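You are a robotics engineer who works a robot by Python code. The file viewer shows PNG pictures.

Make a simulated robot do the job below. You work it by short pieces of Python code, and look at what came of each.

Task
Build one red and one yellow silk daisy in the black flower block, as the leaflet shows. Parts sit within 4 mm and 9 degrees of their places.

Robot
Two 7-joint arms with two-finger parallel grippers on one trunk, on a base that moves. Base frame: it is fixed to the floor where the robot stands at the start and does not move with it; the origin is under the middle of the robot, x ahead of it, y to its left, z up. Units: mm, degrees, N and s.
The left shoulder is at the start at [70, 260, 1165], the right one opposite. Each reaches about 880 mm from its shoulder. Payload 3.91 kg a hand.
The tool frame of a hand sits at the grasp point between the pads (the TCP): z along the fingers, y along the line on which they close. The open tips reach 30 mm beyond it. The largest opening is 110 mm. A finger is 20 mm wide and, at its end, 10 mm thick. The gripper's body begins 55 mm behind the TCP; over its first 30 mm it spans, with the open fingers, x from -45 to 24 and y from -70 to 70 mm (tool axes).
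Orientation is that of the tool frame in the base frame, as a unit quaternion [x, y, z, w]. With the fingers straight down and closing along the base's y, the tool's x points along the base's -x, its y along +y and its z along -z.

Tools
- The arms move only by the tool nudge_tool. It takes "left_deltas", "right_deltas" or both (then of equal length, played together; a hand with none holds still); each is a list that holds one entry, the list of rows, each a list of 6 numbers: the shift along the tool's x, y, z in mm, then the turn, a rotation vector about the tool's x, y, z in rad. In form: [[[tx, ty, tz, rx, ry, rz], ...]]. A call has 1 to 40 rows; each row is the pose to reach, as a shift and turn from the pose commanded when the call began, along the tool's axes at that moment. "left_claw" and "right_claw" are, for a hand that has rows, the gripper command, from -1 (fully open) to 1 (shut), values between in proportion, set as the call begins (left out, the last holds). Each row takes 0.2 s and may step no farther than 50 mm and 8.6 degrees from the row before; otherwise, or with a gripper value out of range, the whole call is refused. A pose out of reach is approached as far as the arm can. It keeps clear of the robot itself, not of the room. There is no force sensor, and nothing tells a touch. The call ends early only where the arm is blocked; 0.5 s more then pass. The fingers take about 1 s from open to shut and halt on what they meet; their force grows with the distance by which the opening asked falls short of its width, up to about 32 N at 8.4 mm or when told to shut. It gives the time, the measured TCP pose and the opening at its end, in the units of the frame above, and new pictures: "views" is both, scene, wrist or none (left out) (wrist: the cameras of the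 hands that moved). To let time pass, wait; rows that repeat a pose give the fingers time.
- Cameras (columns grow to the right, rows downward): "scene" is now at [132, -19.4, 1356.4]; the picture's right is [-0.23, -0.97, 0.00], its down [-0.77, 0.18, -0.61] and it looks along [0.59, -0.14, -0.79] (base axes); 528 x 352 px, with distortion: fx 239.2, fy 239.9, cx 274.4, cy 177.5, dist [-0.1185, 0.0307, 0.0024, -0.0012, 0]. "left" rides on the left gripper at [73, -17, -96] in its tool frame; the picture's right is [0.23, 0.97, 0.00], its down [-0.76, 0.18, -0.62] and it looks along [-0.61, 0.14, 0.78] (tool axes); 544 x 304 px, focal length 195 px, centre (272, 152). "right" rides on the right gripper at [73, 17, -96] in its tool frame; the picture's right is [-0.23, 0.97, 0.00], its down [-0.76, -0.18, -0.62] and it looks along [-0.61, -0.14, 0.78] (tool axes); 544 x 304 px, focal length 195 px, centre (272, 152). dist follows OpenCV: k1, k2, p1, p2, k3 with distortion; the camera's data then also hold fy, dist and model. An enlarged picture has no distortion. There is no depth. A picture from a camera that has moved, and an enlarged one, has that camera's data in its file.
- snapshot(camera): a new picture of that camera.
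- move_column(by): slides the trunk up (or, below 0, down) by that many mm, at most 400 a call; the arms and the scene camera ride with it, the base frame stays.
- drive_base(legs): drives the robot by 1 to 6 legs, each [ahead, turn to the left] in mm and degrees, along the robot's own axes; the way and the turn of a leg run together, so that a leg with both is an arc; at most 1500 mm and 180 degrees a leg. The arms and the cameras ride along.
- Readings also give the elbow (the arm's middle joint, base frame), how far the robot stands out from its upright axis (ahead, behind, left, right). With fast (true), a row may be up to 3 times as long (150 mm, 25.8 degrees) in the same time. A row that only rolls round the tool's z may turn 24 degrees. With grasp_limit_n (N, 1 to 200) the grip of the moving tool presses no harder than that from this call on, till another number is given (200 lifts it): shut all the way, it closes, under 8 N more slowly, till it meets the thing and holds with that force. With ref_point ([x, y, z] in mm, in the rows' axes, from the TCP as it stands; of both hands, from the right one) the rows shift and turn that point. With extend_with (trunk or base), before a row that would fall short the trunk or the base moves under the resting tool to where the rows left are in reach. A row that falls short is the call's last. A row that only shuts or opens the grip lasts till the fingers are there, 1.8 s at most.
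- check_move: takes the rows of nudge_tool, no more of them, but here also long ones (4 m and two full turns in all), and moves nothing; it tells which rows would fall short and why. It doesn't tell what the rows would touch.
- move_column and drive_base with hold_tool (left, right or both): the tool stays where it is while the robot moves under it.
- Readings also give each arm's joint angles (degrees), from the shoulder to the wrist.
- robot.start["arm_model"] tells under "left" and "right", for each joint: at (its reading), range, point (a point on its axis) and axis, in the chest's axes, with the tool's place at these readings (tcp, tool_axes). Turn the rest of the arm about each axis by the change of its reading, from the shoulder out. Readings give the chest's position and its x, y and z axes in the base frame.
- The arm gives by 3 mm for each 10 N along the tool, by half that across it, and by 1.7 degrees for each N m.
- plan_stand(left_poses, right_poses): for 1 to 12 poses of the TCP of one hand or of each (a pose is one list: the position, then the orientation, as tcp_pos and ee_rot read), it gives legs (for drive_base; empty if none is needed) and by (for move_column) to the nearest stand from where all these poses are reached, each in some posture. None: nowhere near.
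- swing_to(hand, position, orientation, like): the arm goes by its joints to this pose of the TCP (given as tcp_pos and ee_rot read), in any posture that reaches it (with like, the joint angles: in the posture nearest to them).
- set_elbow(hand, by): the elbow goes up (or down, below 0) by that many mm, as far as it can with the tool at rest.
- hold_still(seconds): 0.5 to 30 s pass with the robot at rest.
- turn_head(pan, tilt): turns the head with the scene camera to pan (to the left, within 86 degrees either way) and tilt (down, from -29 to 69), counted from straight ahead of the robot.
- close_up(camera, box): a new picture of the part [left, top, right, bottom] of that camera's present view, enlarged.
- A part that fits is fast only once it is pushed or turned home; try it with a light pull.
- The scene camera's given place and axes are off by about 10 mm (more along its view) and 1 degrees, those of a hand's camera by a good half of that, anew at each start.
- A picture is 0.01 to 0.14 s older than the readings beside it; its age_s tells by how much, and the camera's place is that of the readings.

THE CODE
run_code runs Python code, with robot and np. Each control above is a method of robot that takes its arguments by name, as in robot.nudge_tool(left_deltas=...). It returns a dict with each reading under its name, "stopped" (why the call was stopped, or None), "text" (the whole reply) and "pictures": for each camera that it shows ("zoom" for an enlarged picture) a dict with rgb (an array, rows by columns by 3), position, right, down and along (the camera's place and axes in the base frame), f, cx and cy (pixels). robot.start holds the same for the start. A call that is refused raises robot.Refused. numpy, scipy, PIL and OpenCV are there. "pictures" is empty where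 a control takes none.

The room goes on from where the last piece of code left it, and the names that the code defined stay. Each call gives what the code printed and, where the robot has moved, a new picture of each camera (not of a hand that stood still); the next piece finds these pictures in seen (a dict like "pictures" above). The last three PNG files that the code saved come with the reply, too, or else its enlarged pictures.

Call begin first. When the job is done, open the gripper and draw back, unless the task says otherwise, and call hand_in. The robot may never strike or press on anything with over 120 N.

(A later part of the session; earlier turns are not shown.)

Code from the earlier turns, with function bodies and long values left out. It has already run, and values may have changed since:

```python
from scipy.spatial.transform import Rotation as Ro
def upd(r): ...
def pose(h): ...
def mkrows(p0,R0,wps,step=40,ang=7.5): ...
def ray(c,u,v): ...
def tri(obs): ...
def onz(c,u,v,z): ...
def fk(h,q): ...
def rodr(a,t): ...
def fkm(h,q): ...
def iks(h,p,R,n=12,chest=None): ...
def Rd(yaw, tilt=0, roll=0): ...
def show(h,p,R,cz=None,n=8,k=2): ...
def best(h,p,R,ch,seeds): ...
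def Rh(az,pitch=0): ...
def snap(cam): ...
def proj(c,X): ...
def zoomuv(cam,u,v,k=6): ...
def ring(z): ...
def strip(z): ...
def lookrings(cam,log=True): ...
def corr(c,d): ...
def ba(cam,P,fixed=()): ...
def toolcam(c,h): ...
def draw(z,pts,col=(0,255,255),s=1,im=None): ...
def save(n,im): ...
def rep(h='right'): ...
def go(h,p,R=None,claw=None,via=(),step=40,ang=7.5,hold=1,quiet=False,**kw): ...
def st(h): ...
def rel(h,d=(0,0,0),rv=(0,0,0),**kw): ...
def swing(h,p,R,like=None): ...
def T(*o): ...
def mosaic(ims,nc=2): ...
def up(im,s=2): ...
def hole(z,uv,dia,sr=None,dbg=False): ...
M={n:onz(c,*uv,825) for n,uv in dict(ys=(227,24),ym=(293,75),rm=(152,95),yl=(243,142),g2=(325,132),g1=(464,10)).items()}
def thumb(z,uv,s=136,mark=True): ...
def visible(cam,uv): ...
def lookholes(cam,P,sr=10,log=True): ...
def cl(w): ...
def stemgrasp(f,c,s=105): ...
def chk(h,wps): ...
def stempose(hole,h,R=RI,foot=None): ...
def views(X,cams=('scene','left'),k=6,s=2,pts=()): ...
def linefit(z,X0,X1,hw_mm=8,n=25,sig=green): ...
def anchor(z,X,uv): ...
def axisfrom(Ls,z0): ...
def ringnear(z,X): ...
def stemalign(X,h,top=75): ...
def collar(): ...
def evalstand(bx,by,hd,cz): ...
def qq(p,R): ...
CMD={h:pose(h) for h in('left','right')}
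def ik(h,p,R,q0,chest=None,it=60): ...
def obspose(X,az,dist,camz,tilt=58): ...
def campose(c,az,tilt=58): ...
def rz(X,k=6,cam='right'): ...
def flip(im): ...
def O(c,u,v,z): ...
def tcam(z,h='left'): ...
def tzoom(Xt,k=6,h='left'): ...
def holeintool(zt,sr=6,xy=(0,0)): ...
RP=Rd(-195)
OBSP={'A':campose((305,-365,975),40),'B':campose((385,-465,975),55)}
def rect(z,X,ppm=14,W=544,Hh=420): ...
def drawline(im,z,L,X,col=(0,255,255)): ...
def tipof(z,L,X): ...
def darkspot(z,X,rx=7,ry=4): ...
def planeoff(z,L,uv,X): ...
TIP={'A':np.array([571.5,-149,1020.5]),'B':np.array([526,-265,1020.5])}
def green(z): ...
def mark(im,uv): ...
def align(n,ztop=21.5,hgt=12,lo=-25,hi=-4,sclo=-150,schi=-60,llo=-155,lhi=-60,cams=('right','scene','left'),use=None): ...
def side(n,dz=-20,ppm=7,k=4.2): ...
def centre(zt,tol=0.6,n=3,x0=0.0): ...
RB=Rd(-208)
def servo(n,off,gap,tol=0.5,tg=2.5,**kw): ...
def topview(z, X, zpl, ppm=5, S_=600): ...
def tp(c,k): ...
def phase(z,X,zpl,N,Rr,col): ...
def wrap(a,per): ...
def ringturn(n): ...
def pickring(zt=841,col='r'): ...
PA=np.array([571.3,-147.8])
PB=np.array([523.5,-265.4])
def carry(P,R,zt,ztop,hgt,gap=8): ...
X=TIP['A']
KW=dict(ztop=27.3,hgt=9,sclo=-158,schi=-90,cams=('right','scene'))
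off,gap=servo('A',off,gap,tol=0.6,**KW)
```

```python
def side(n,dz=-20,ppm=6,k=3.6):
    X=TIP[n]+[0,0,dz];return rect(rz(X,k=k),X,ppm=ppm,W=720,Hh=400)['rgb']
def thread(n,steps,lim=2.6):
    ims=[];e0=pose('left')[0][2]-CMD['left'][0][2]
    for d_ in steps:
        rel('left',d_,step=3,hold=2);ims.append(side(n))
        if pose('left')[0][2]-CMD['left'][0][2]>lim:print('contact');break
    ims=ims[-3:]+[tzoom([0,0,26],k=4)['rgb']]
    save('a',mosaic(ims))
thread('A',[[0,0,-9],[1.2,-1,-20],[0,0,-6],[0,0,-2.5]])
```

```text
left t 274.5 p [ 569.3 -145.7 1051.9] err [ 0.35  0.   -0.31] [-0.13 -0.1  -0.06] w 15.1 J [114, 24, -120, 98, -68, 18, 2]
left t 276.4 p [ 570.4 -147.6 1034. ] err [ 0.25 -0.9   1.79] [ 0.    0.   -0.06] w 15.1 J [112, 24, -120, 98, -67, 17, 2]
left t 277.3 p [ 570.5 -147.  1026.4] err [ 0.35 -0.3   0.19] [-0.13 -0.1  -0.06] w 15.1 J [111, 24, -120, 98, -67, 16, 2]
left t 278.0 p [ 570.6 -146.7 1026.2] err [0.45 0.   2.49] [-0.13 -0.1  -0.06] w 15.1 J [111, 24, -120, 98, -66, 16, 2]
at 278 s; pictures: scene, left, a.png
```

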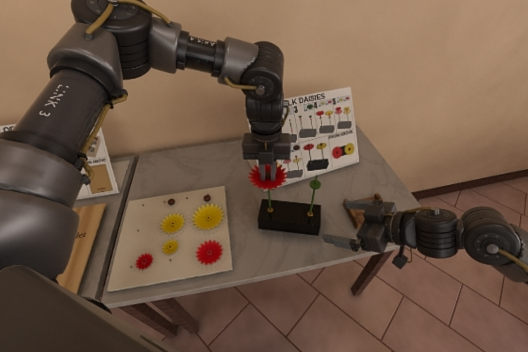

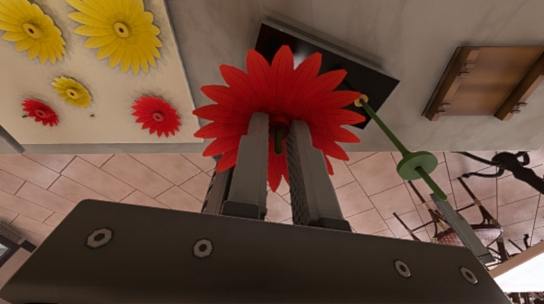

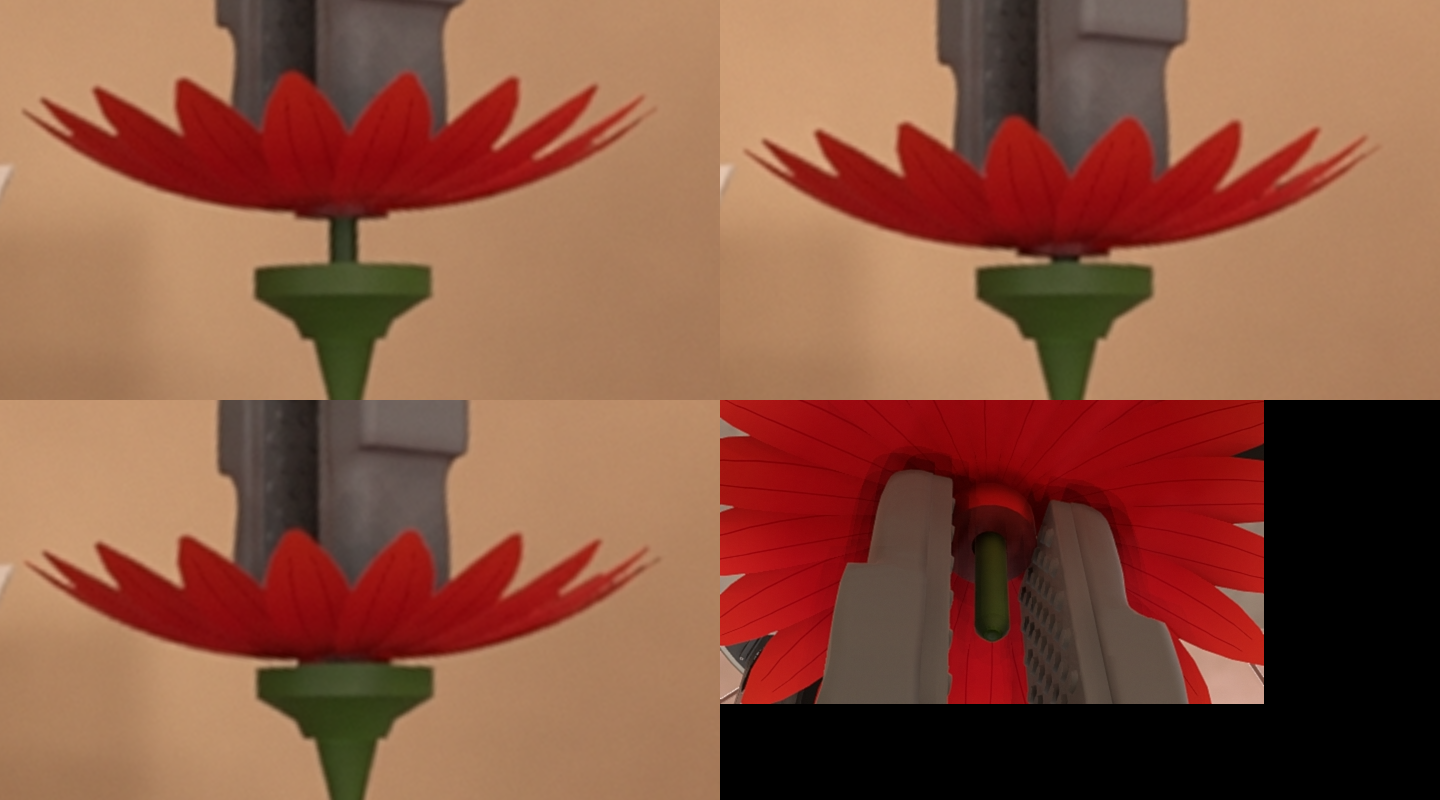

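```python
def release(n,w=23,up_=2.0):
    rel('left',[0,0,up_],hold=1)
    rel('left',claw=cl(w),hold=4)
    rel('left',[0,0,12],step=4,hold=0,quiet=True)
    p,R=CMD['left'];go('left',[p[0],p[1],1105],step=15)
    return side(n)
def toring(n,Rplace,w=23,zt=843.5):
    X=M[n];p,R0=CMD['left']
    look=[X[0]+20,X[1],975]
    go('left',look,Rd(-185),via=[([600,-40,1115],R0),([X[0]+20,max(X[1],60),1080],Rd(-185))],claw=cl(70),hold=2,quiet=True)
    X,t=ringturn(n);R=Ro.from_euler('z',-t,degrees=True)*Rplace
    go('left',np.r_[X[:2],zt+18],R,claw=cl(w),step=25,via=[(np.r_[X[:2],900],R)],hold=2)
    return centre(zt+18-816.5)
def pickring(zt=843.5):
    p,R=CMD['left'];go('left',[p[0],p[1],zt+6],step=6,hold=2);centre(zt+6-816.5,tol=0.7)
    p,R=CMD['left'];go('left',[p[0],p[1],zt],step=3,hold=2)
    Xt,z0=holeintool(27.3)
    rel('left',claw=1,hold=7,grasp_limit_n=14);Xt,z1=holeintool(27.3)
    rel('left',[0,0,15],step=3,hold=1);Xt,z2=holeintool(27.3)
    rel('left',[0,0,25],step=10,hold=1)
    p,R=CMD['left'];z3=rect(rz(p-[0,0,28]),p-[0,0,28],ppm=4.5,W=544,Hh=304)
    save('a',mosaic([z0['rgb'],z1['rgb'],z2['rgb'],z3['rgb']]))
save('b',release('A'))
toring('yl',RB)
pickring()
```

```text
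left t 278.5 p [ 571.  -147.9 1024.8] err [ 0.85 -1.2  -0.91] [ 0.    0.   -0.06] w 15.1 J [111, 24, -120, 98, -67, 16, 2]
left t 279.9 p [ 569.4 -147.3 1027.4] err [-0.75 -0.6   1.69] [ 0.    0.   -0.06] w 23.2 J [111, 24, -120, 98, -67, 16, 2]
left t 282.4 p [ 571.9 -147.4 1105.7] err [ 1.75 -0.7   0.7 ] [ 0.    0.   -0.06] w 23.2 J [119, 24, -118, 97, -72, 25, 0]
yl [613.83  46.54 816.3 ] phase -1.5 0.19 turn needed -19.9
left t 287.3 p [615.8  46.1 861.8] err [ 1.97 -0.44  0.3 ] [0.01 0.11 0.18] w 34.2 J [92, 50, -124, 101, -58, -4, -13]
hole in tool [-2.33 -0.92 45.  ] dia 5.880812488390934
hole in tool [ 0.84 -0.58 45.  ] dia 6.015386924435449
left t 289.1 p [612.9  46.6 848.7] err [ 1.3  -0.78 -0.8 ] [0.01 0.11 0.18] w 22.6 J [91, 50, -124, 101, -57, -5, -14]
hole in tool [ 0.65 -0.16 33.  ] dia 5.978782394217979
left t 290.0 p [612.1  46.8 842.8] err [ 0.5  -0.58 -0.7 ] [0.01 0.11 0.18] w 22.6 J [90, 50, -124, 100, -57, -6, -14]
hole in tool [ 1.62 -0.35 27.3 ] dia 5.98208344542989
left t 292.4 p [612.4  46.8 842.6] err [ 0.8  -0.58 -0.9 ] [0.02 0.23 0.18] w 14.7 J [90, 50, -124, 100, -57, -6, -14]
hole in tool [ 1.43 -0.72 27.3 ] dia 5.946090471938316
left t 293.7 p [612.2  46.1 858.2] err [ 0.6  -1.28 -0.3 ] [-0.1   0.24  0.18] w 14.7 J [92, 51, -123, 102, -58, -5, -13]
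left t 294.7 p [612.9  47.8 882. ] err [ 1.3   0.42 -1.5 ] [-0.11  0.12  0.29] w 14.7 J [95, 52, -122, 104, -61, -4, -12]
at 295 s; pictures: scene, left, b.png, a.png
```

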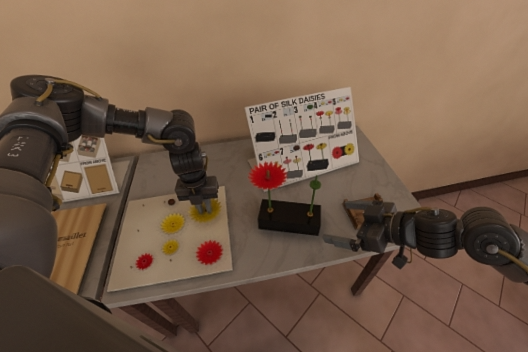

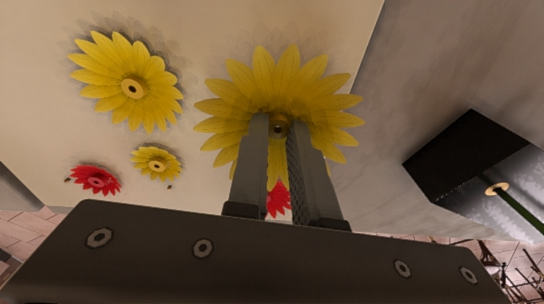

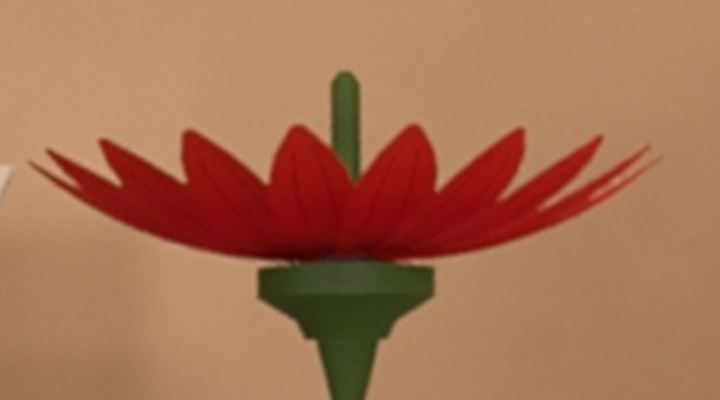

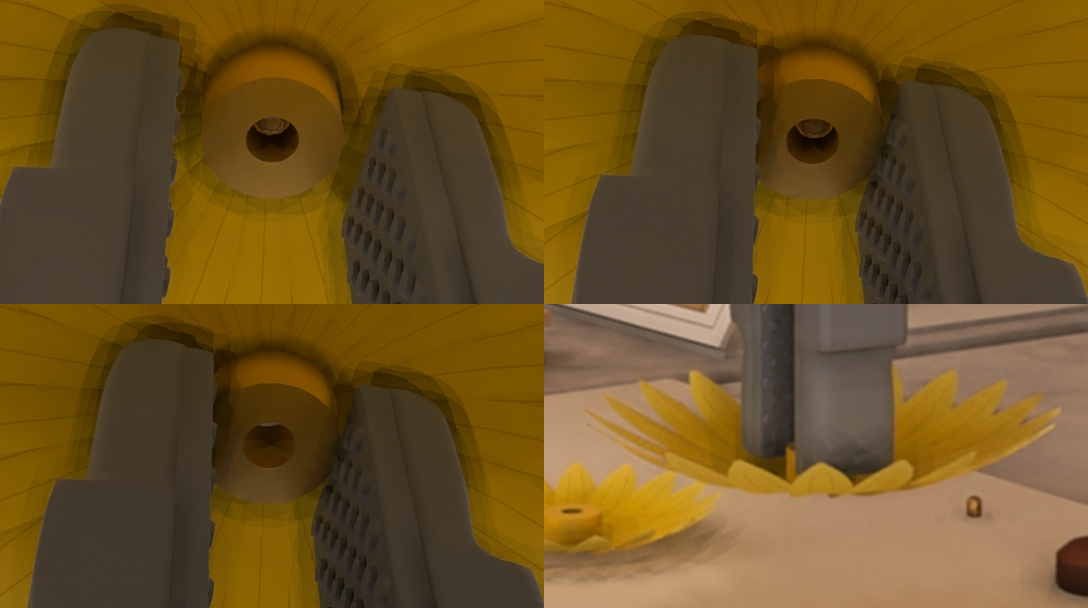

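```python
go('right',*OBSP['B'],hold=1,quiet=True)
carry(PB,RB,0,27.5,9)
holeintool(27.3)
off,gap=align('B',**KW)
X=TIP['B'];save('b',rect(rz(X,k=2.4),X,ppm=8,W=1000,Hh=600)['rgb'])
```

```text
left t 302.8 p [ 524.7 -264.8 1065.7] err [ 1.2  0.6 -0.8] [ 0.    0.   -0.24] w 14.7 J [113, 6, -120, 81, -67, 27, -7]
hole in tool [ 1.34 -0.63 27.3 ] dia 6.002899817443382
right: n [ 0.82 -0.58] off 1.37 gap 7.66 tipz 1023.6 holew 5.4 contrast 0.26 fit 25 botz-cmd 1.1
scene: n [0.46 0.89] off 0.34 fit 40
OFFSET [ 1.43 -0.35] gap 7.66
at 303 s; pictures: scene, right, left, a.png, b.png
```

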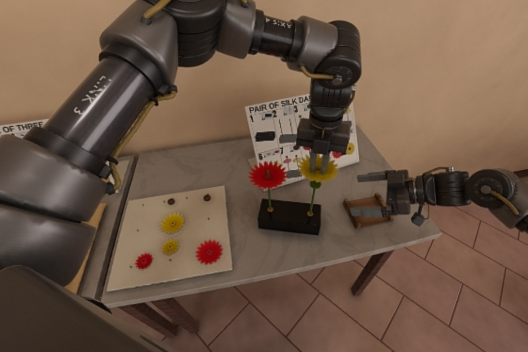

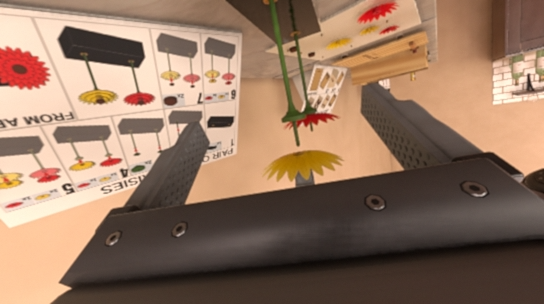

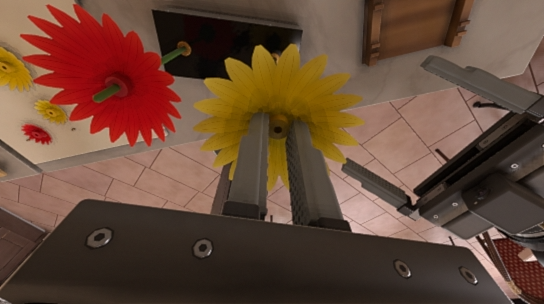

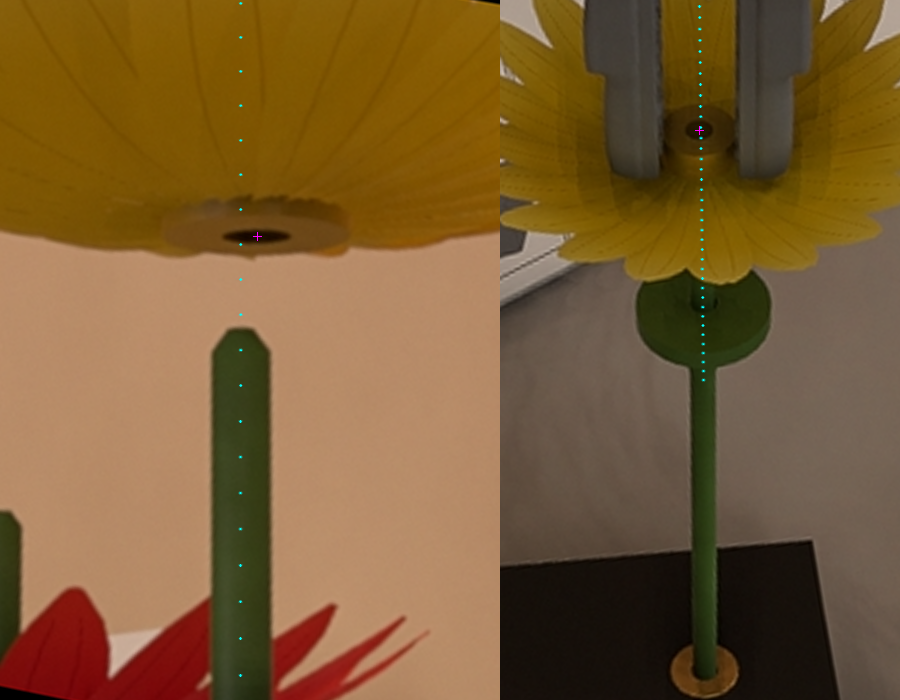

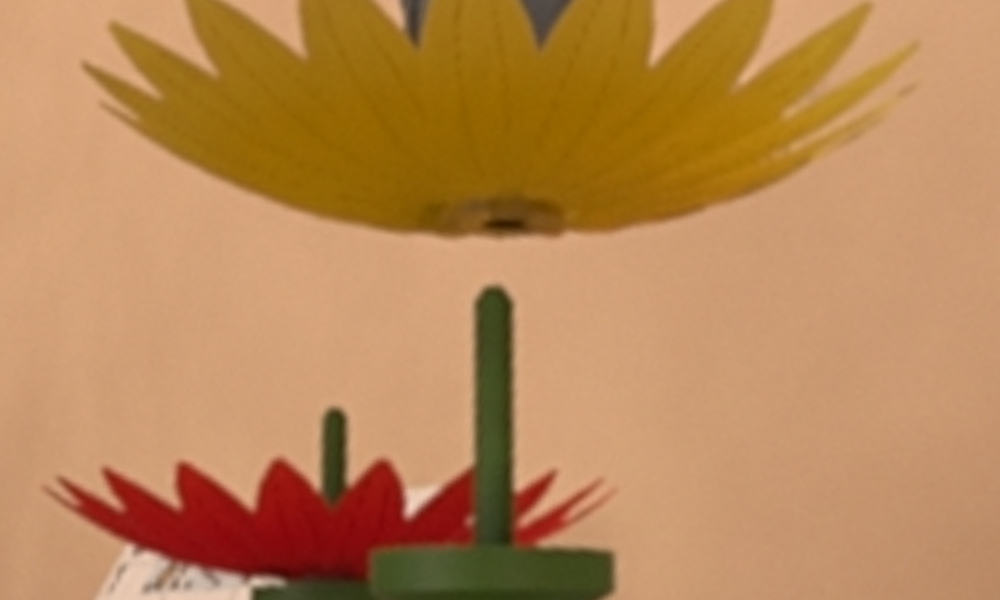

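```python
off,gap=servo('B',off,gap,tol=0.6,**KW)
import shutil;shutil.copy('a.png','b.png')
assert np.linalg.norm(off)<0.7
thread('B',[[0,0,-gap-5],[0,0,-20],[0,0,-6.2],[0,0,-2.5]])
```

```text
left t 303.7 p [ 523.4 -264.8 1061.7] err [1.33 0.25 0.36] [ 0.    0.   -0.24] w 14.7 J [113, 6, -119, 82, -66, 26, -7]
right: n [-0.82  0.58] off 0.26 gap 3.13 tipz 1023.4 holew 5.4 contrast 0.28 fit 25 botz-cmd 1.5
scene: n [0.46 0.89] off -0.47 fit 40
OFFSET [-0.5  -0.27] gap 3.13
left t 304.8 p [ 522.1 -264.3 1053. ] err [ 0.03  0.75 -0.21] [ 0.    0.   -0.24] w 14.7 J [112, 6, -120, 82, -66, 26, -6]
left t 306.7 p [ 523.  -265.3 1033.7] err [ 0.93 -0.25  0.49] [ 0.    0.   -0.24] w 14.7 J [110, 6, -120, 81, -65, 24, -6]
left t 307.8 p [ 523.2 -266.2 1026.5] err [ 1.13 -1.15 -0.51] [ 0.    0.   -0.24] w 14.7 J [109, 6, -120, 81, -65, 23, -7]
left t 308.5 p [ 523.3 -265.5 1024.7] err [ 1.23 -0.45  0.19] [ 0.    0.   -0.24] w 14.7 J [109, 6, -120, 81, -65, 23, -6]
at 309 s; pictures: scene, left, b.png, a.png
```

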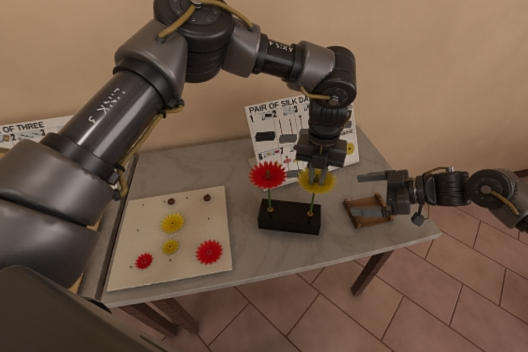

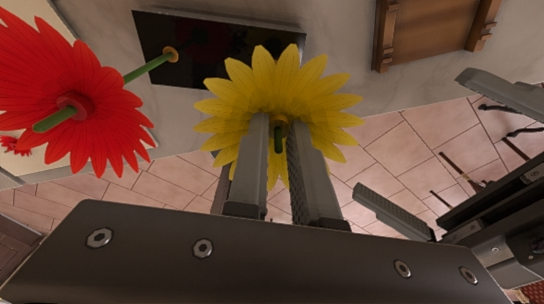

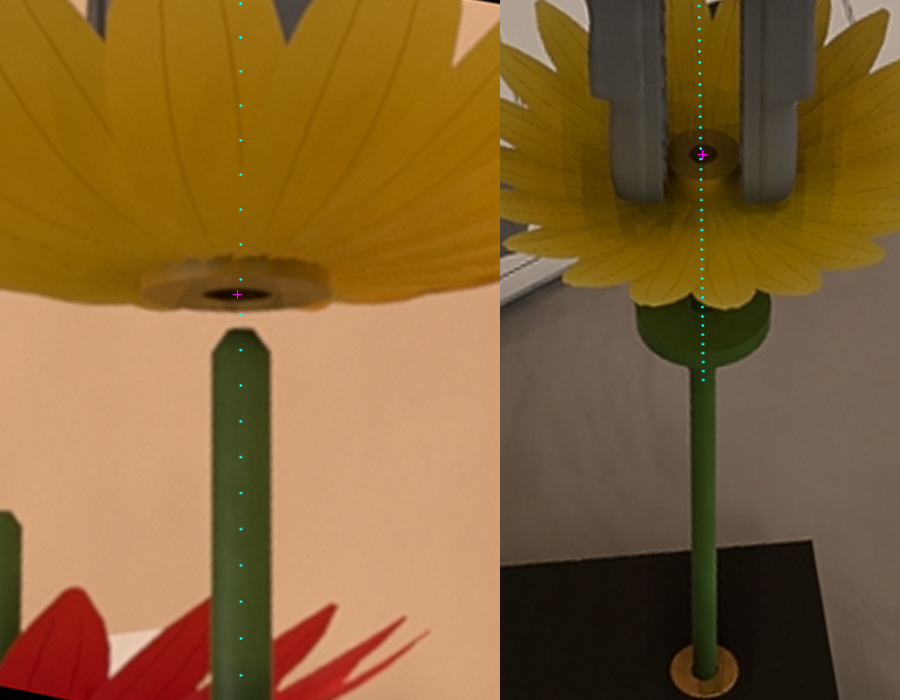

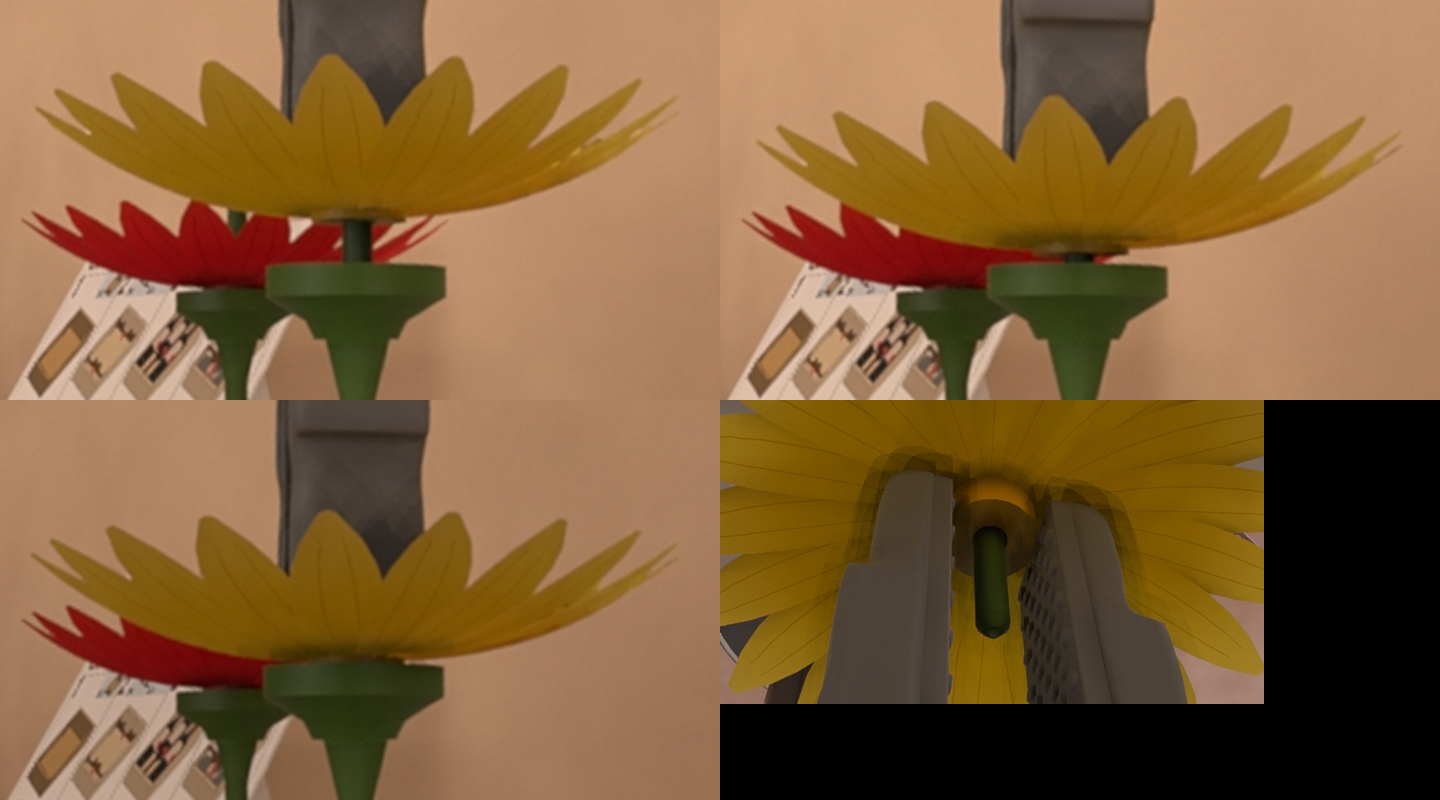

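```python
save('b',release('B',up_=0.5))
go('right',*OBSP['A'],hold=1,quiet=True)
toring('rm',RP)
pickring(842.3)
```

```text
left t 309.0 p [ 523.3 -265.5 1024.7] err [ 1.23 -0.45 -0.31] [ 0.    0.   -0.24] w 14.7 J [109, 6, -120, 81, -65, 23, -6]
left t 310.6 p [ 523.4 -265.7 1024.6] err [ 1.33 -0.65 -0.41] [ 0.    0.   -0.24] w 23.3 J [109, 6, -120, 81, -65, 23, -6]
left t 313.1 p [ 523.3 -266.6 1105.3] err [ 1.23 -1.55  0.3 ] [-0.11  0.03 -0.24] w 23.3 J [117, 6, -118, 80, -70, 30, -9]
rm [489.77  51.67 816.3 ] phase -6.8 0.2 turn needed -19.9
left t 319.8 p [490.4  52.  861.7] err [0.63 0.33 0.2 ] [0.11 0.   0.1 ] w 29.5 J [89, 50, -123, 126, -62, -20, 22]
hole in tool [-2.53  1.51 45.  ] dia 5.991331929393607
hole in tool [-0.1  -0.49 45.  ] dia 6.027509432623705
left t 322.2 p [487.1  49.1 847.9] err [-0.32 -0.44 -0.4 ] [0.11 0.   0.1 ] w 22.8 J [87, 49, -123, 125, -61, -21, 22]
hole in tool [ 1.04 -1.47 31.8 ] dia 5.954648784300225
hole in tool [ 0.31  0.46 31.8 ] dia 5.940169873687831
hole in tool [-0.53 -0.92 31.8 ] dia 5.906979254018475
left t 324.5 p [488.1  50.3 842.8] err [-0.65  0.43  0.5 ] [ 0.12 -0.11  0.1 ] w 22.9 J [86, 49, -122, 124, -61, -21, 21]
hole in tool [-0.49 -0.84 27.3 ] dia 5.8809603294297546
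left t 326.9 p [488.9  49.9 842.1] err [ 0.15  0.03 -0.2 ] [-0.1  -0.23 -0.13] w 14.8 J [86, 49, -122, 124, -61, -21, 21]
hole in tool [-0.5  -0.49 27.3 ] dia 5.9001988190710595
left t 328.2 p [488.8  49.2 858.2] err [ 0.05 -0.67  0.9 ] [-0.1  -0.23 -0.13] w 14.8 J [88, 50, -122, 126, -63, -20, 22]
hole in tool [ 0.03 -0.66 27.3 ] dia 5.797959252567644
left t 329.3 p [489.3  48.8 881.8] err [ 0.55 -1.07 -0.5 ] [-0.11 -0.12 -0.01] w 14.8 J [92, 50, -121, 129, -65, -18, 25]
at 329 s; pictures: scene, right, left, b.png, a.png
```

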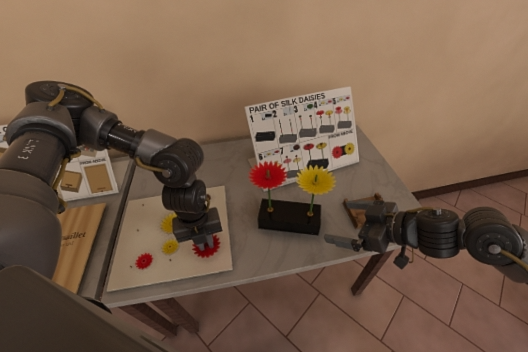

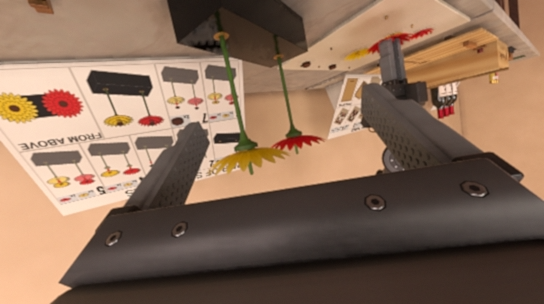

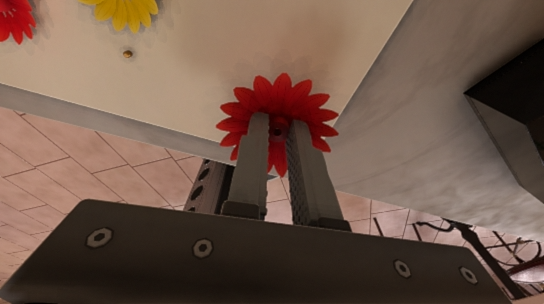

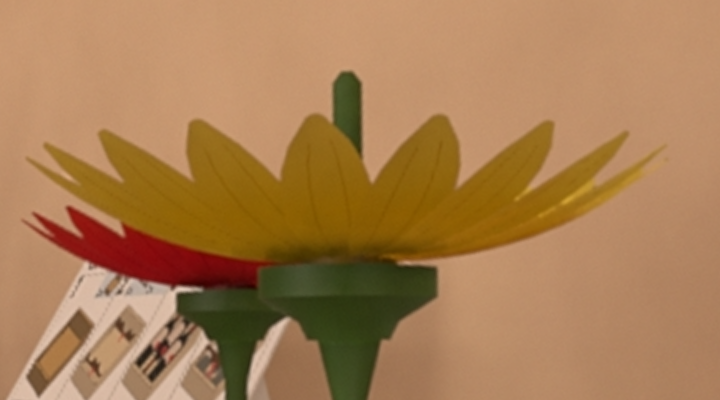

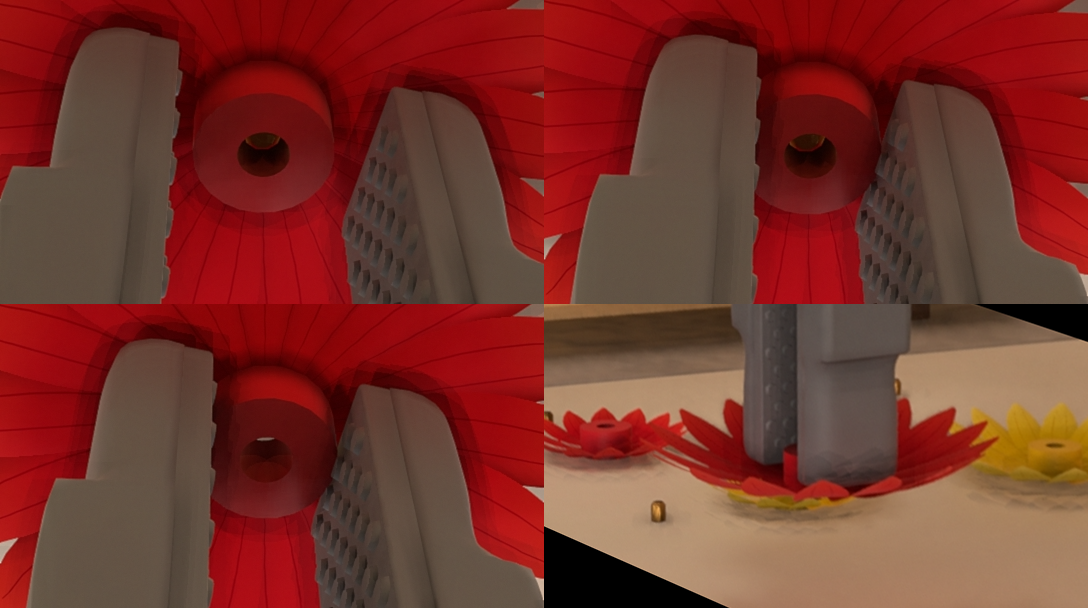

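```python
_lf=linefit
def linefit(z,X0,X1,hw_mm=8,n=25):
    L=_lf(z,X0,X1,hw_mm,n)
    if L and abs(X1[2]-X0[2])<12:
        d0=ray(z,*np.median(L['P'],0))[1];N=np.cross(d0,[0,0,1.]);L['N']=N/np.linalg.norm(N)
    return L
OBSP={'A':campose((305,-365,984),40),'B':campose((385,-465,988),55,63)}
go('right',*OBSP['A'],hold=1,quiet=True)
carry([569.5,-146.8],RP,0,27.3,9)
KW.update(lo=-8,hi=-2.5)
holeintool(27.3)
off,gap=align('A',**KW)
X=TIP['A'];save('b',rect(rz(X,k=3),X,ppm=8,W=1000,Hh=600)['rgb'])
```

```text
left t 335.9 p [ 569.2 -146.9 1066. ] err [-0.3 -0.1 -0.3] [ 0.11 -0.01  0.18] w 14.8 J [116, 24, -120, 98, -68, 21, 3]
hole in tool [-0.58 -0.44 27.3 ] dia 5.962814909062238
right: n [ 0.63 -0.77] off -1.21 gap 8.99 tipz 1023.6 holew 4.9 contrast 0.57 fit 25 botz-cmd 2.6
scene: n [0.18 0.98] off 0.01 fit 40
OFFSET [-1.55  0.29] gap 8.99
at 336 s; pictures: scene, right, left, a.png, b.png
```

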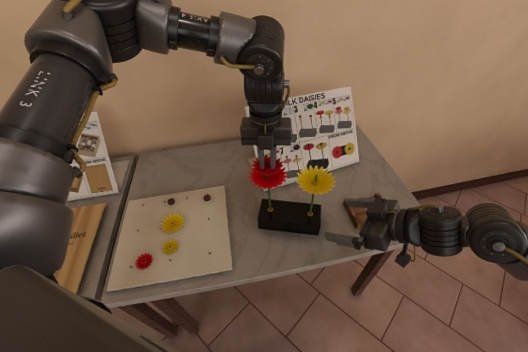

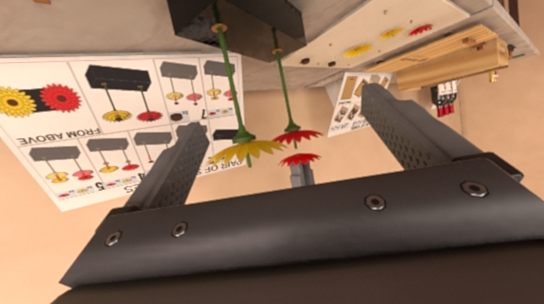

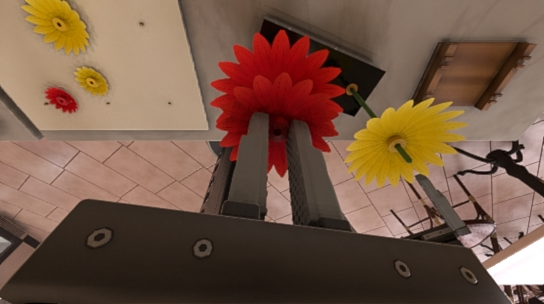

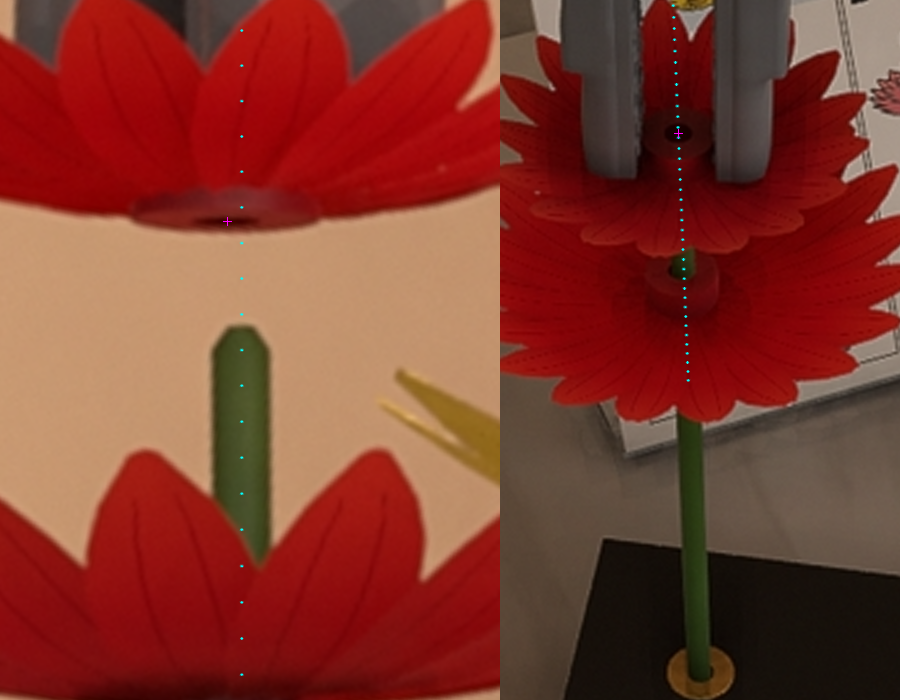

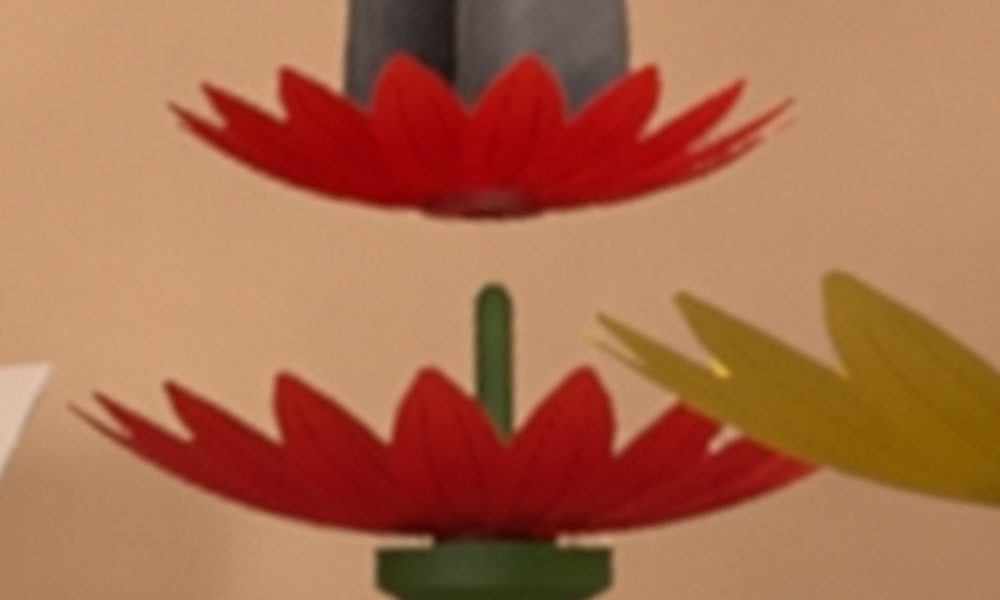

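```python
off,gap=servo('A',off,gap,tol=0.6,**KW)
shutil.copy('a.png','b.png')
assert np.linalg.norm(off)<0.7
thread('A',[[0,0,-gap-5],[0,0,-12],[0,0,-6],[0,0,-2.5],[0,0,-1.5]],lim=2.0)
```

```text
left t 337.0 p [ 572.2 -147.8 1060.9] err [ 1.15 -0.71  1.09] [ 0.11 -0.01  0.18] w 14.8 J [115, 24, -120, 98, -68, 20, 2]
right: n [ 0.63 -0.77] off 0.36 gap 2.26 tipz 1023.5 holew 5.3 contrast 0.57 fit 25 botz-cmd 2.3
scene: n [0.18 0.98] off -0.34 fit 40
OFFSET [ 0.11 -0.37] gap 2.26
left t 338.1 p [ 572.6 -148.3 1052.1] err [ 1.55 -1.21 -0.44] [ 0.11 -0.01  0.18] w 14.8 J [114, 24, -120, 97, -67, 19, 2]
left t 339.4 p [ 569.7 -147.8 1040.9] err [-1.35 -0.71  0.36] [ 0.1  -0.13  0.3 ] w 14.8 J [113, 24, -121, 98, -67, 18, 3]
left t 340.4 p [ 571.3 -147.2 1035.1] err [ 0.25 -0.11  0.56] [ 0.23 -0.03  0.05] w 14.8 J [112, 24, -121, 98, -66, 17, 3]
left t 341.2 p [ 570.9 -145.8 1034.1] err [-0.15  1.29  2.06] [-0.01 -0.11  0.3 ] w 14.8 J [112, 24, -121, 98, -66, 17, 3]
contact
at 341 s; pictures: scene, left, b.png, a.png
```

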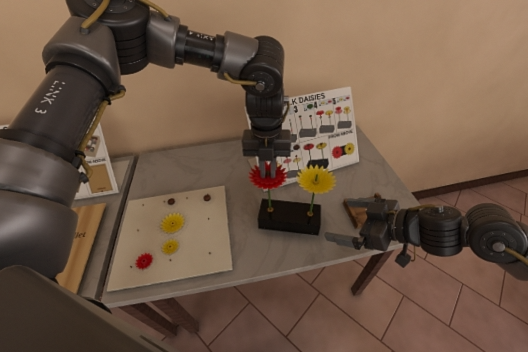

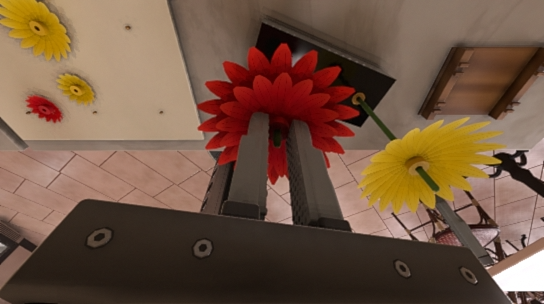

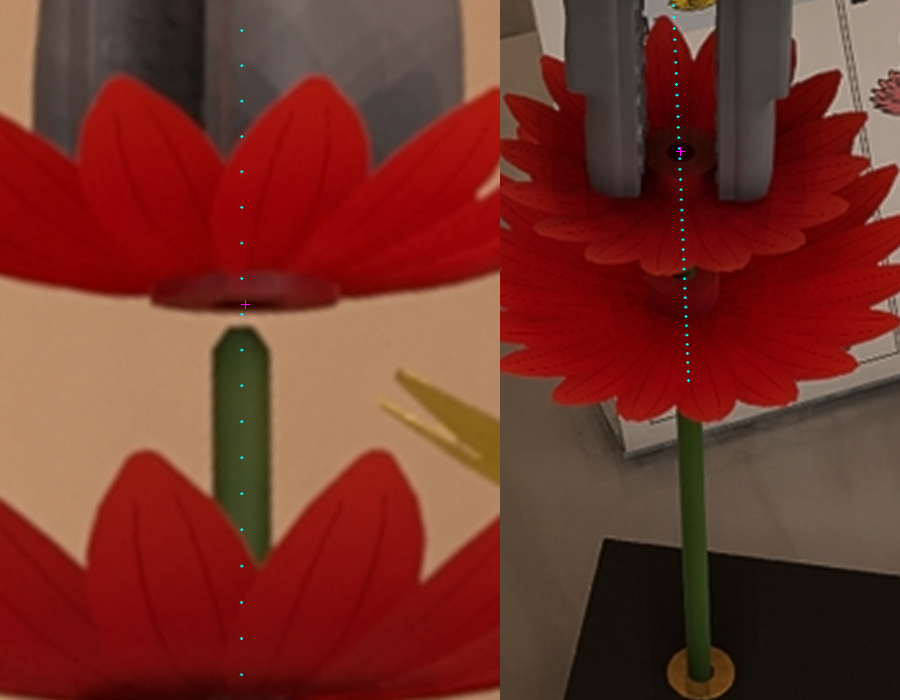

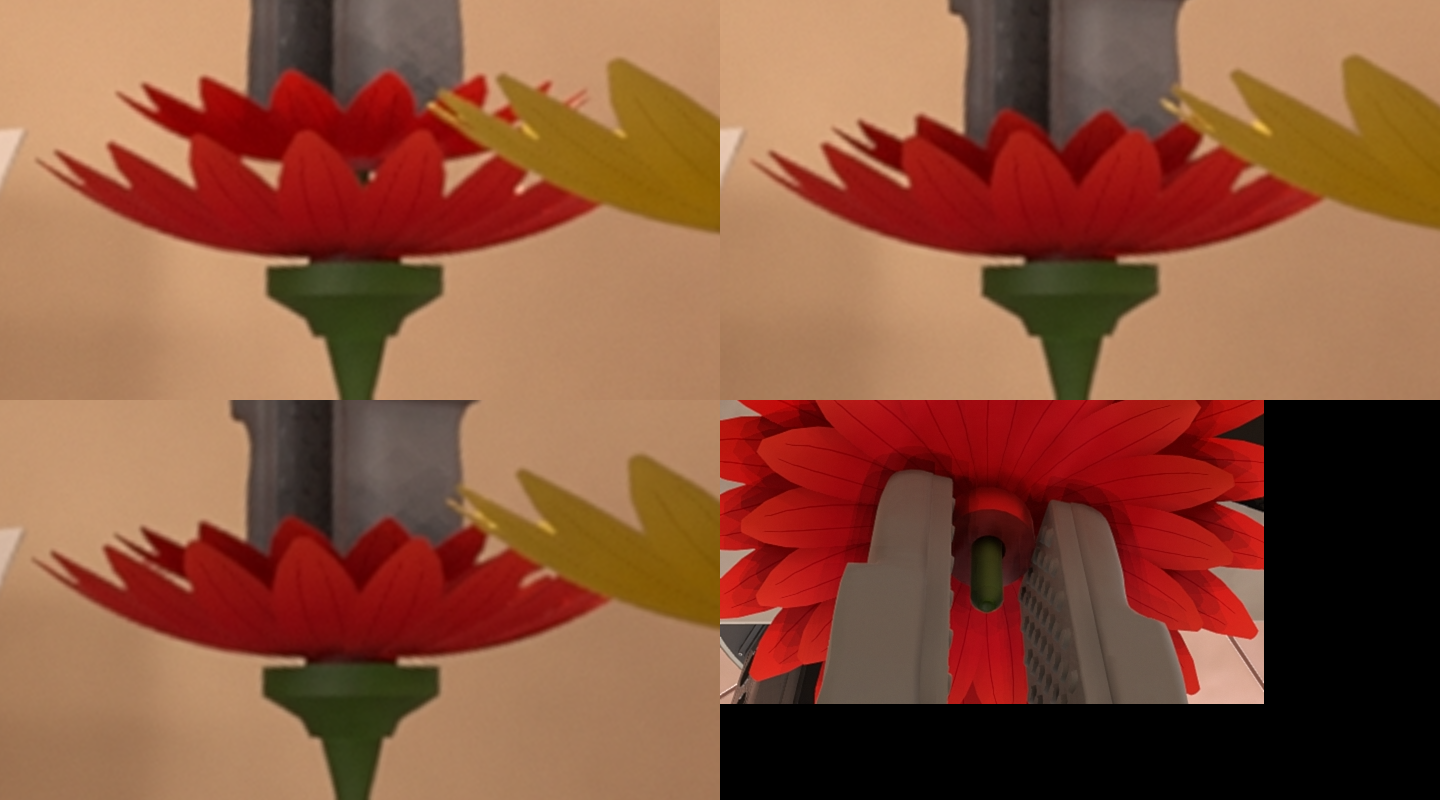

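```python
save('b',release('A',up_=1.8))
toring('ym',RB)
pickring(842.3)
```

```text
left t 341.8 p [ 571.1 -145.9 1034.2] err [0.05 1.19 0.36] [ 0.1  -0.13  0.3 ] w 14.8 J [112, 24, -121, 98, -66, 17, 3]
left t 343.4 p [ 571.4 -148.  1034.5] err [ 0.35 -0.91  0.66] [ 0.11 -0.01  0.3 ] w 22.7 J [112, 24, -121, 98, -66, 17, 3]
left t 345.5 p [ 570.3 -148.3 1103.3] err [-0.75 -1.21 -1.7 ] [-0.13 -0.1   0.18] w 23.0 J [120, 24, -119, 97, -70, 25, 1]
ym [615.76 163.66 816.3 ] phase -6.8 0.19 turn needed -19.9
left t 351.0 p [616.9 162.1 862.9] err [ 1.14 -1.56  1.4 ] [0.01 0.11 0.16] w 33.8 J [94, 68, -125, 105, -60, -6, -27]
hole in tool [ 0.07  0.49 45.  ] dia 5.964320467750776
hole in tool [-0.03 -0.47 45.  ] dia 6.002229487082815
left t 353.1 p [616.8 162.8 847.4] err [ 1.1   0.03 -0.9 ] [0.02 0.23 0.16] w 23.1 J [92, 67, -125, 104, -57, -7, -28]
hole in tool [-0.55  0.29 31.8 ] dia 6.002597153318098
left t 354.0 p [616.1 162.2 843.3] err [ 0.4  -0.57  1.  ] [0.12 0.11 0.16] w 23.6 J [91, 67, -125, 104, -57, -7, -28]
hole in tool [-0.31  0.91 27.3 ] dia 5.993332081296468
left t 356.4 p [616.7 161.7 842.7] err [ 1.   -1.07  0.4 ] [ 0.11 -0.01  0.04] w 14.9 J [91, 67, -125, 104, -57, -7, -28]
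hole in tool [-0.19 -0.48 27.3 ] dia 5.957311636512234
left t 357.7 p [616.7 162.8 858.7] err [1.   0.03 1.4 ] [0.   0.   0.04] w 14.9 J [93, 68, -124, 105, -59, -7, -27]
hole in tool [-0.22 -0.43 27.3 ] dia 5.932293444438529
left t 358.7 p [615.4 163.  881.9] err [-0.3   0.23 -0.4 ] [0.   0.   0.04] w 14.9 J [96, 69, -123, 108, -63, -6, -26]
at 359 s; pictures: scene, left, b.png, a.png
```

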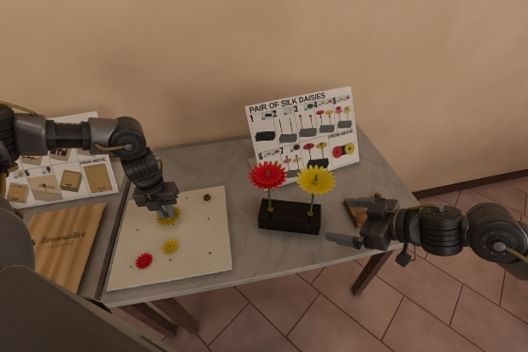

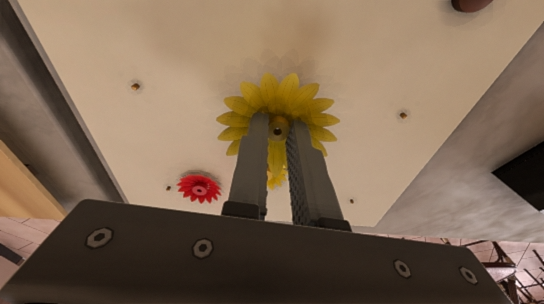

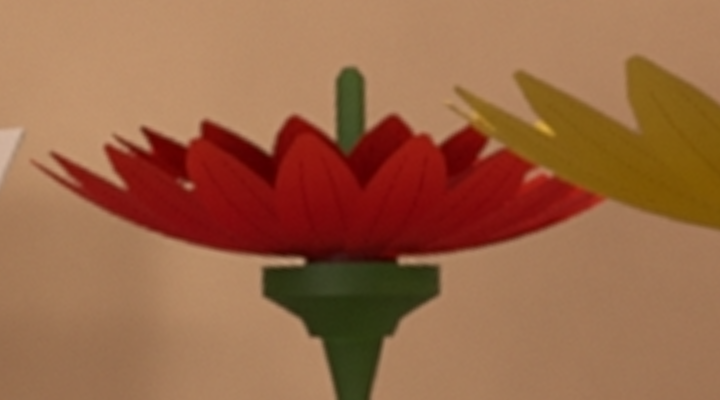

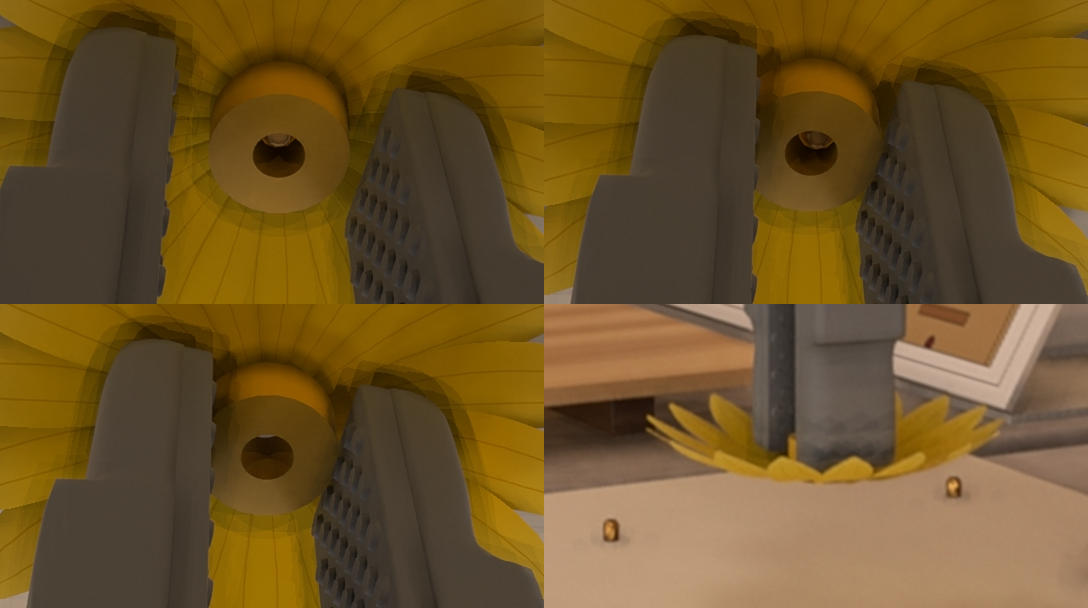

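```python
go('right',*OBSP['B'],hold=1,quiet=True)
carry([523,-265],RB,0,27.3,9)
holeintool(27.3)
off,gap=align('B',**KW)
off,gap=servo('B',off,gap,tol=0.6,**KW)
```

```text
left t 366.4 p [ 523.2 -265.2 1067.2] err [ 0.2 -0.2  0.9] [-0.03 -0.11 -0.02] w 14.9 J [113, 6, -118, 81, -68, 26, -8]
hole in tool [-0.2  -0.46 27.3 ] dia 5.936840801851737
right: n [ 0.82 -0.57] off 0.42 gap 9.02 tipz 1022.8 holew 5.2 contrast 0.30 fit 25 botz-cmd 1.8
scene: n [0.45 0.89] off -1.27 fit 40
OFFSET [-0.35 -1.25] gap 9.02
left t 367.5 p [ 524.  -264.2 1059.9] err [ 0.65 -0.45  0.12] [-0.03 -0.11 -0.02] w 14.9 J [112, 6, -118, 81, -68, 25, -7]
right: n [ 0.82 -0.57] off 0.78 gap 2.50 tipz 1022.7 holew 5.2 contrast 0.32 fit 25 botz-cmd 1.7
scene: n [0.45 0.89] off 0.17 fit 40
OFFSET [ 0.8  -0.22] gap 2.5
left t 368.2 p [ 524.  -264.1 1060. ] err [ 1.29 -0.52  0.22] [-0.03 -0.11 -0.02] w 14.9 J [112, 6, -118, 81, -68, 25, -7]
right: n [ 0.82 -0.57] off 0.74 gap 2.57 tipz 1022.7 holew 5.3 contrast 0.32 fit 25 botz-cmd 1.8
scene: n [0.45 0.89] off 0.19 fit 40
OFFSET [ 0.77 -0.18] gap 2.57
left t 368.9 p [ 523.1 -263.9 1060.2] err [ 1.01 -0.46  0.42] [-0.03 -0.11 -0.02] w 14.9 J [112, 6, -118, 82, -68, 25, -7]
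right: n [ 0.82 -0.57] off 0.10 gap 2.55 tipz 1022.6 holew 5.3 contrast 0.33 fit 25 botz-cmd 1.7
scene: n [0.45 0.89] off -0.08 fit 40
OFFSET [ 0.04 -0.12] gap 2.55
at 369 s; pictures: scene, right, left, a.png
```

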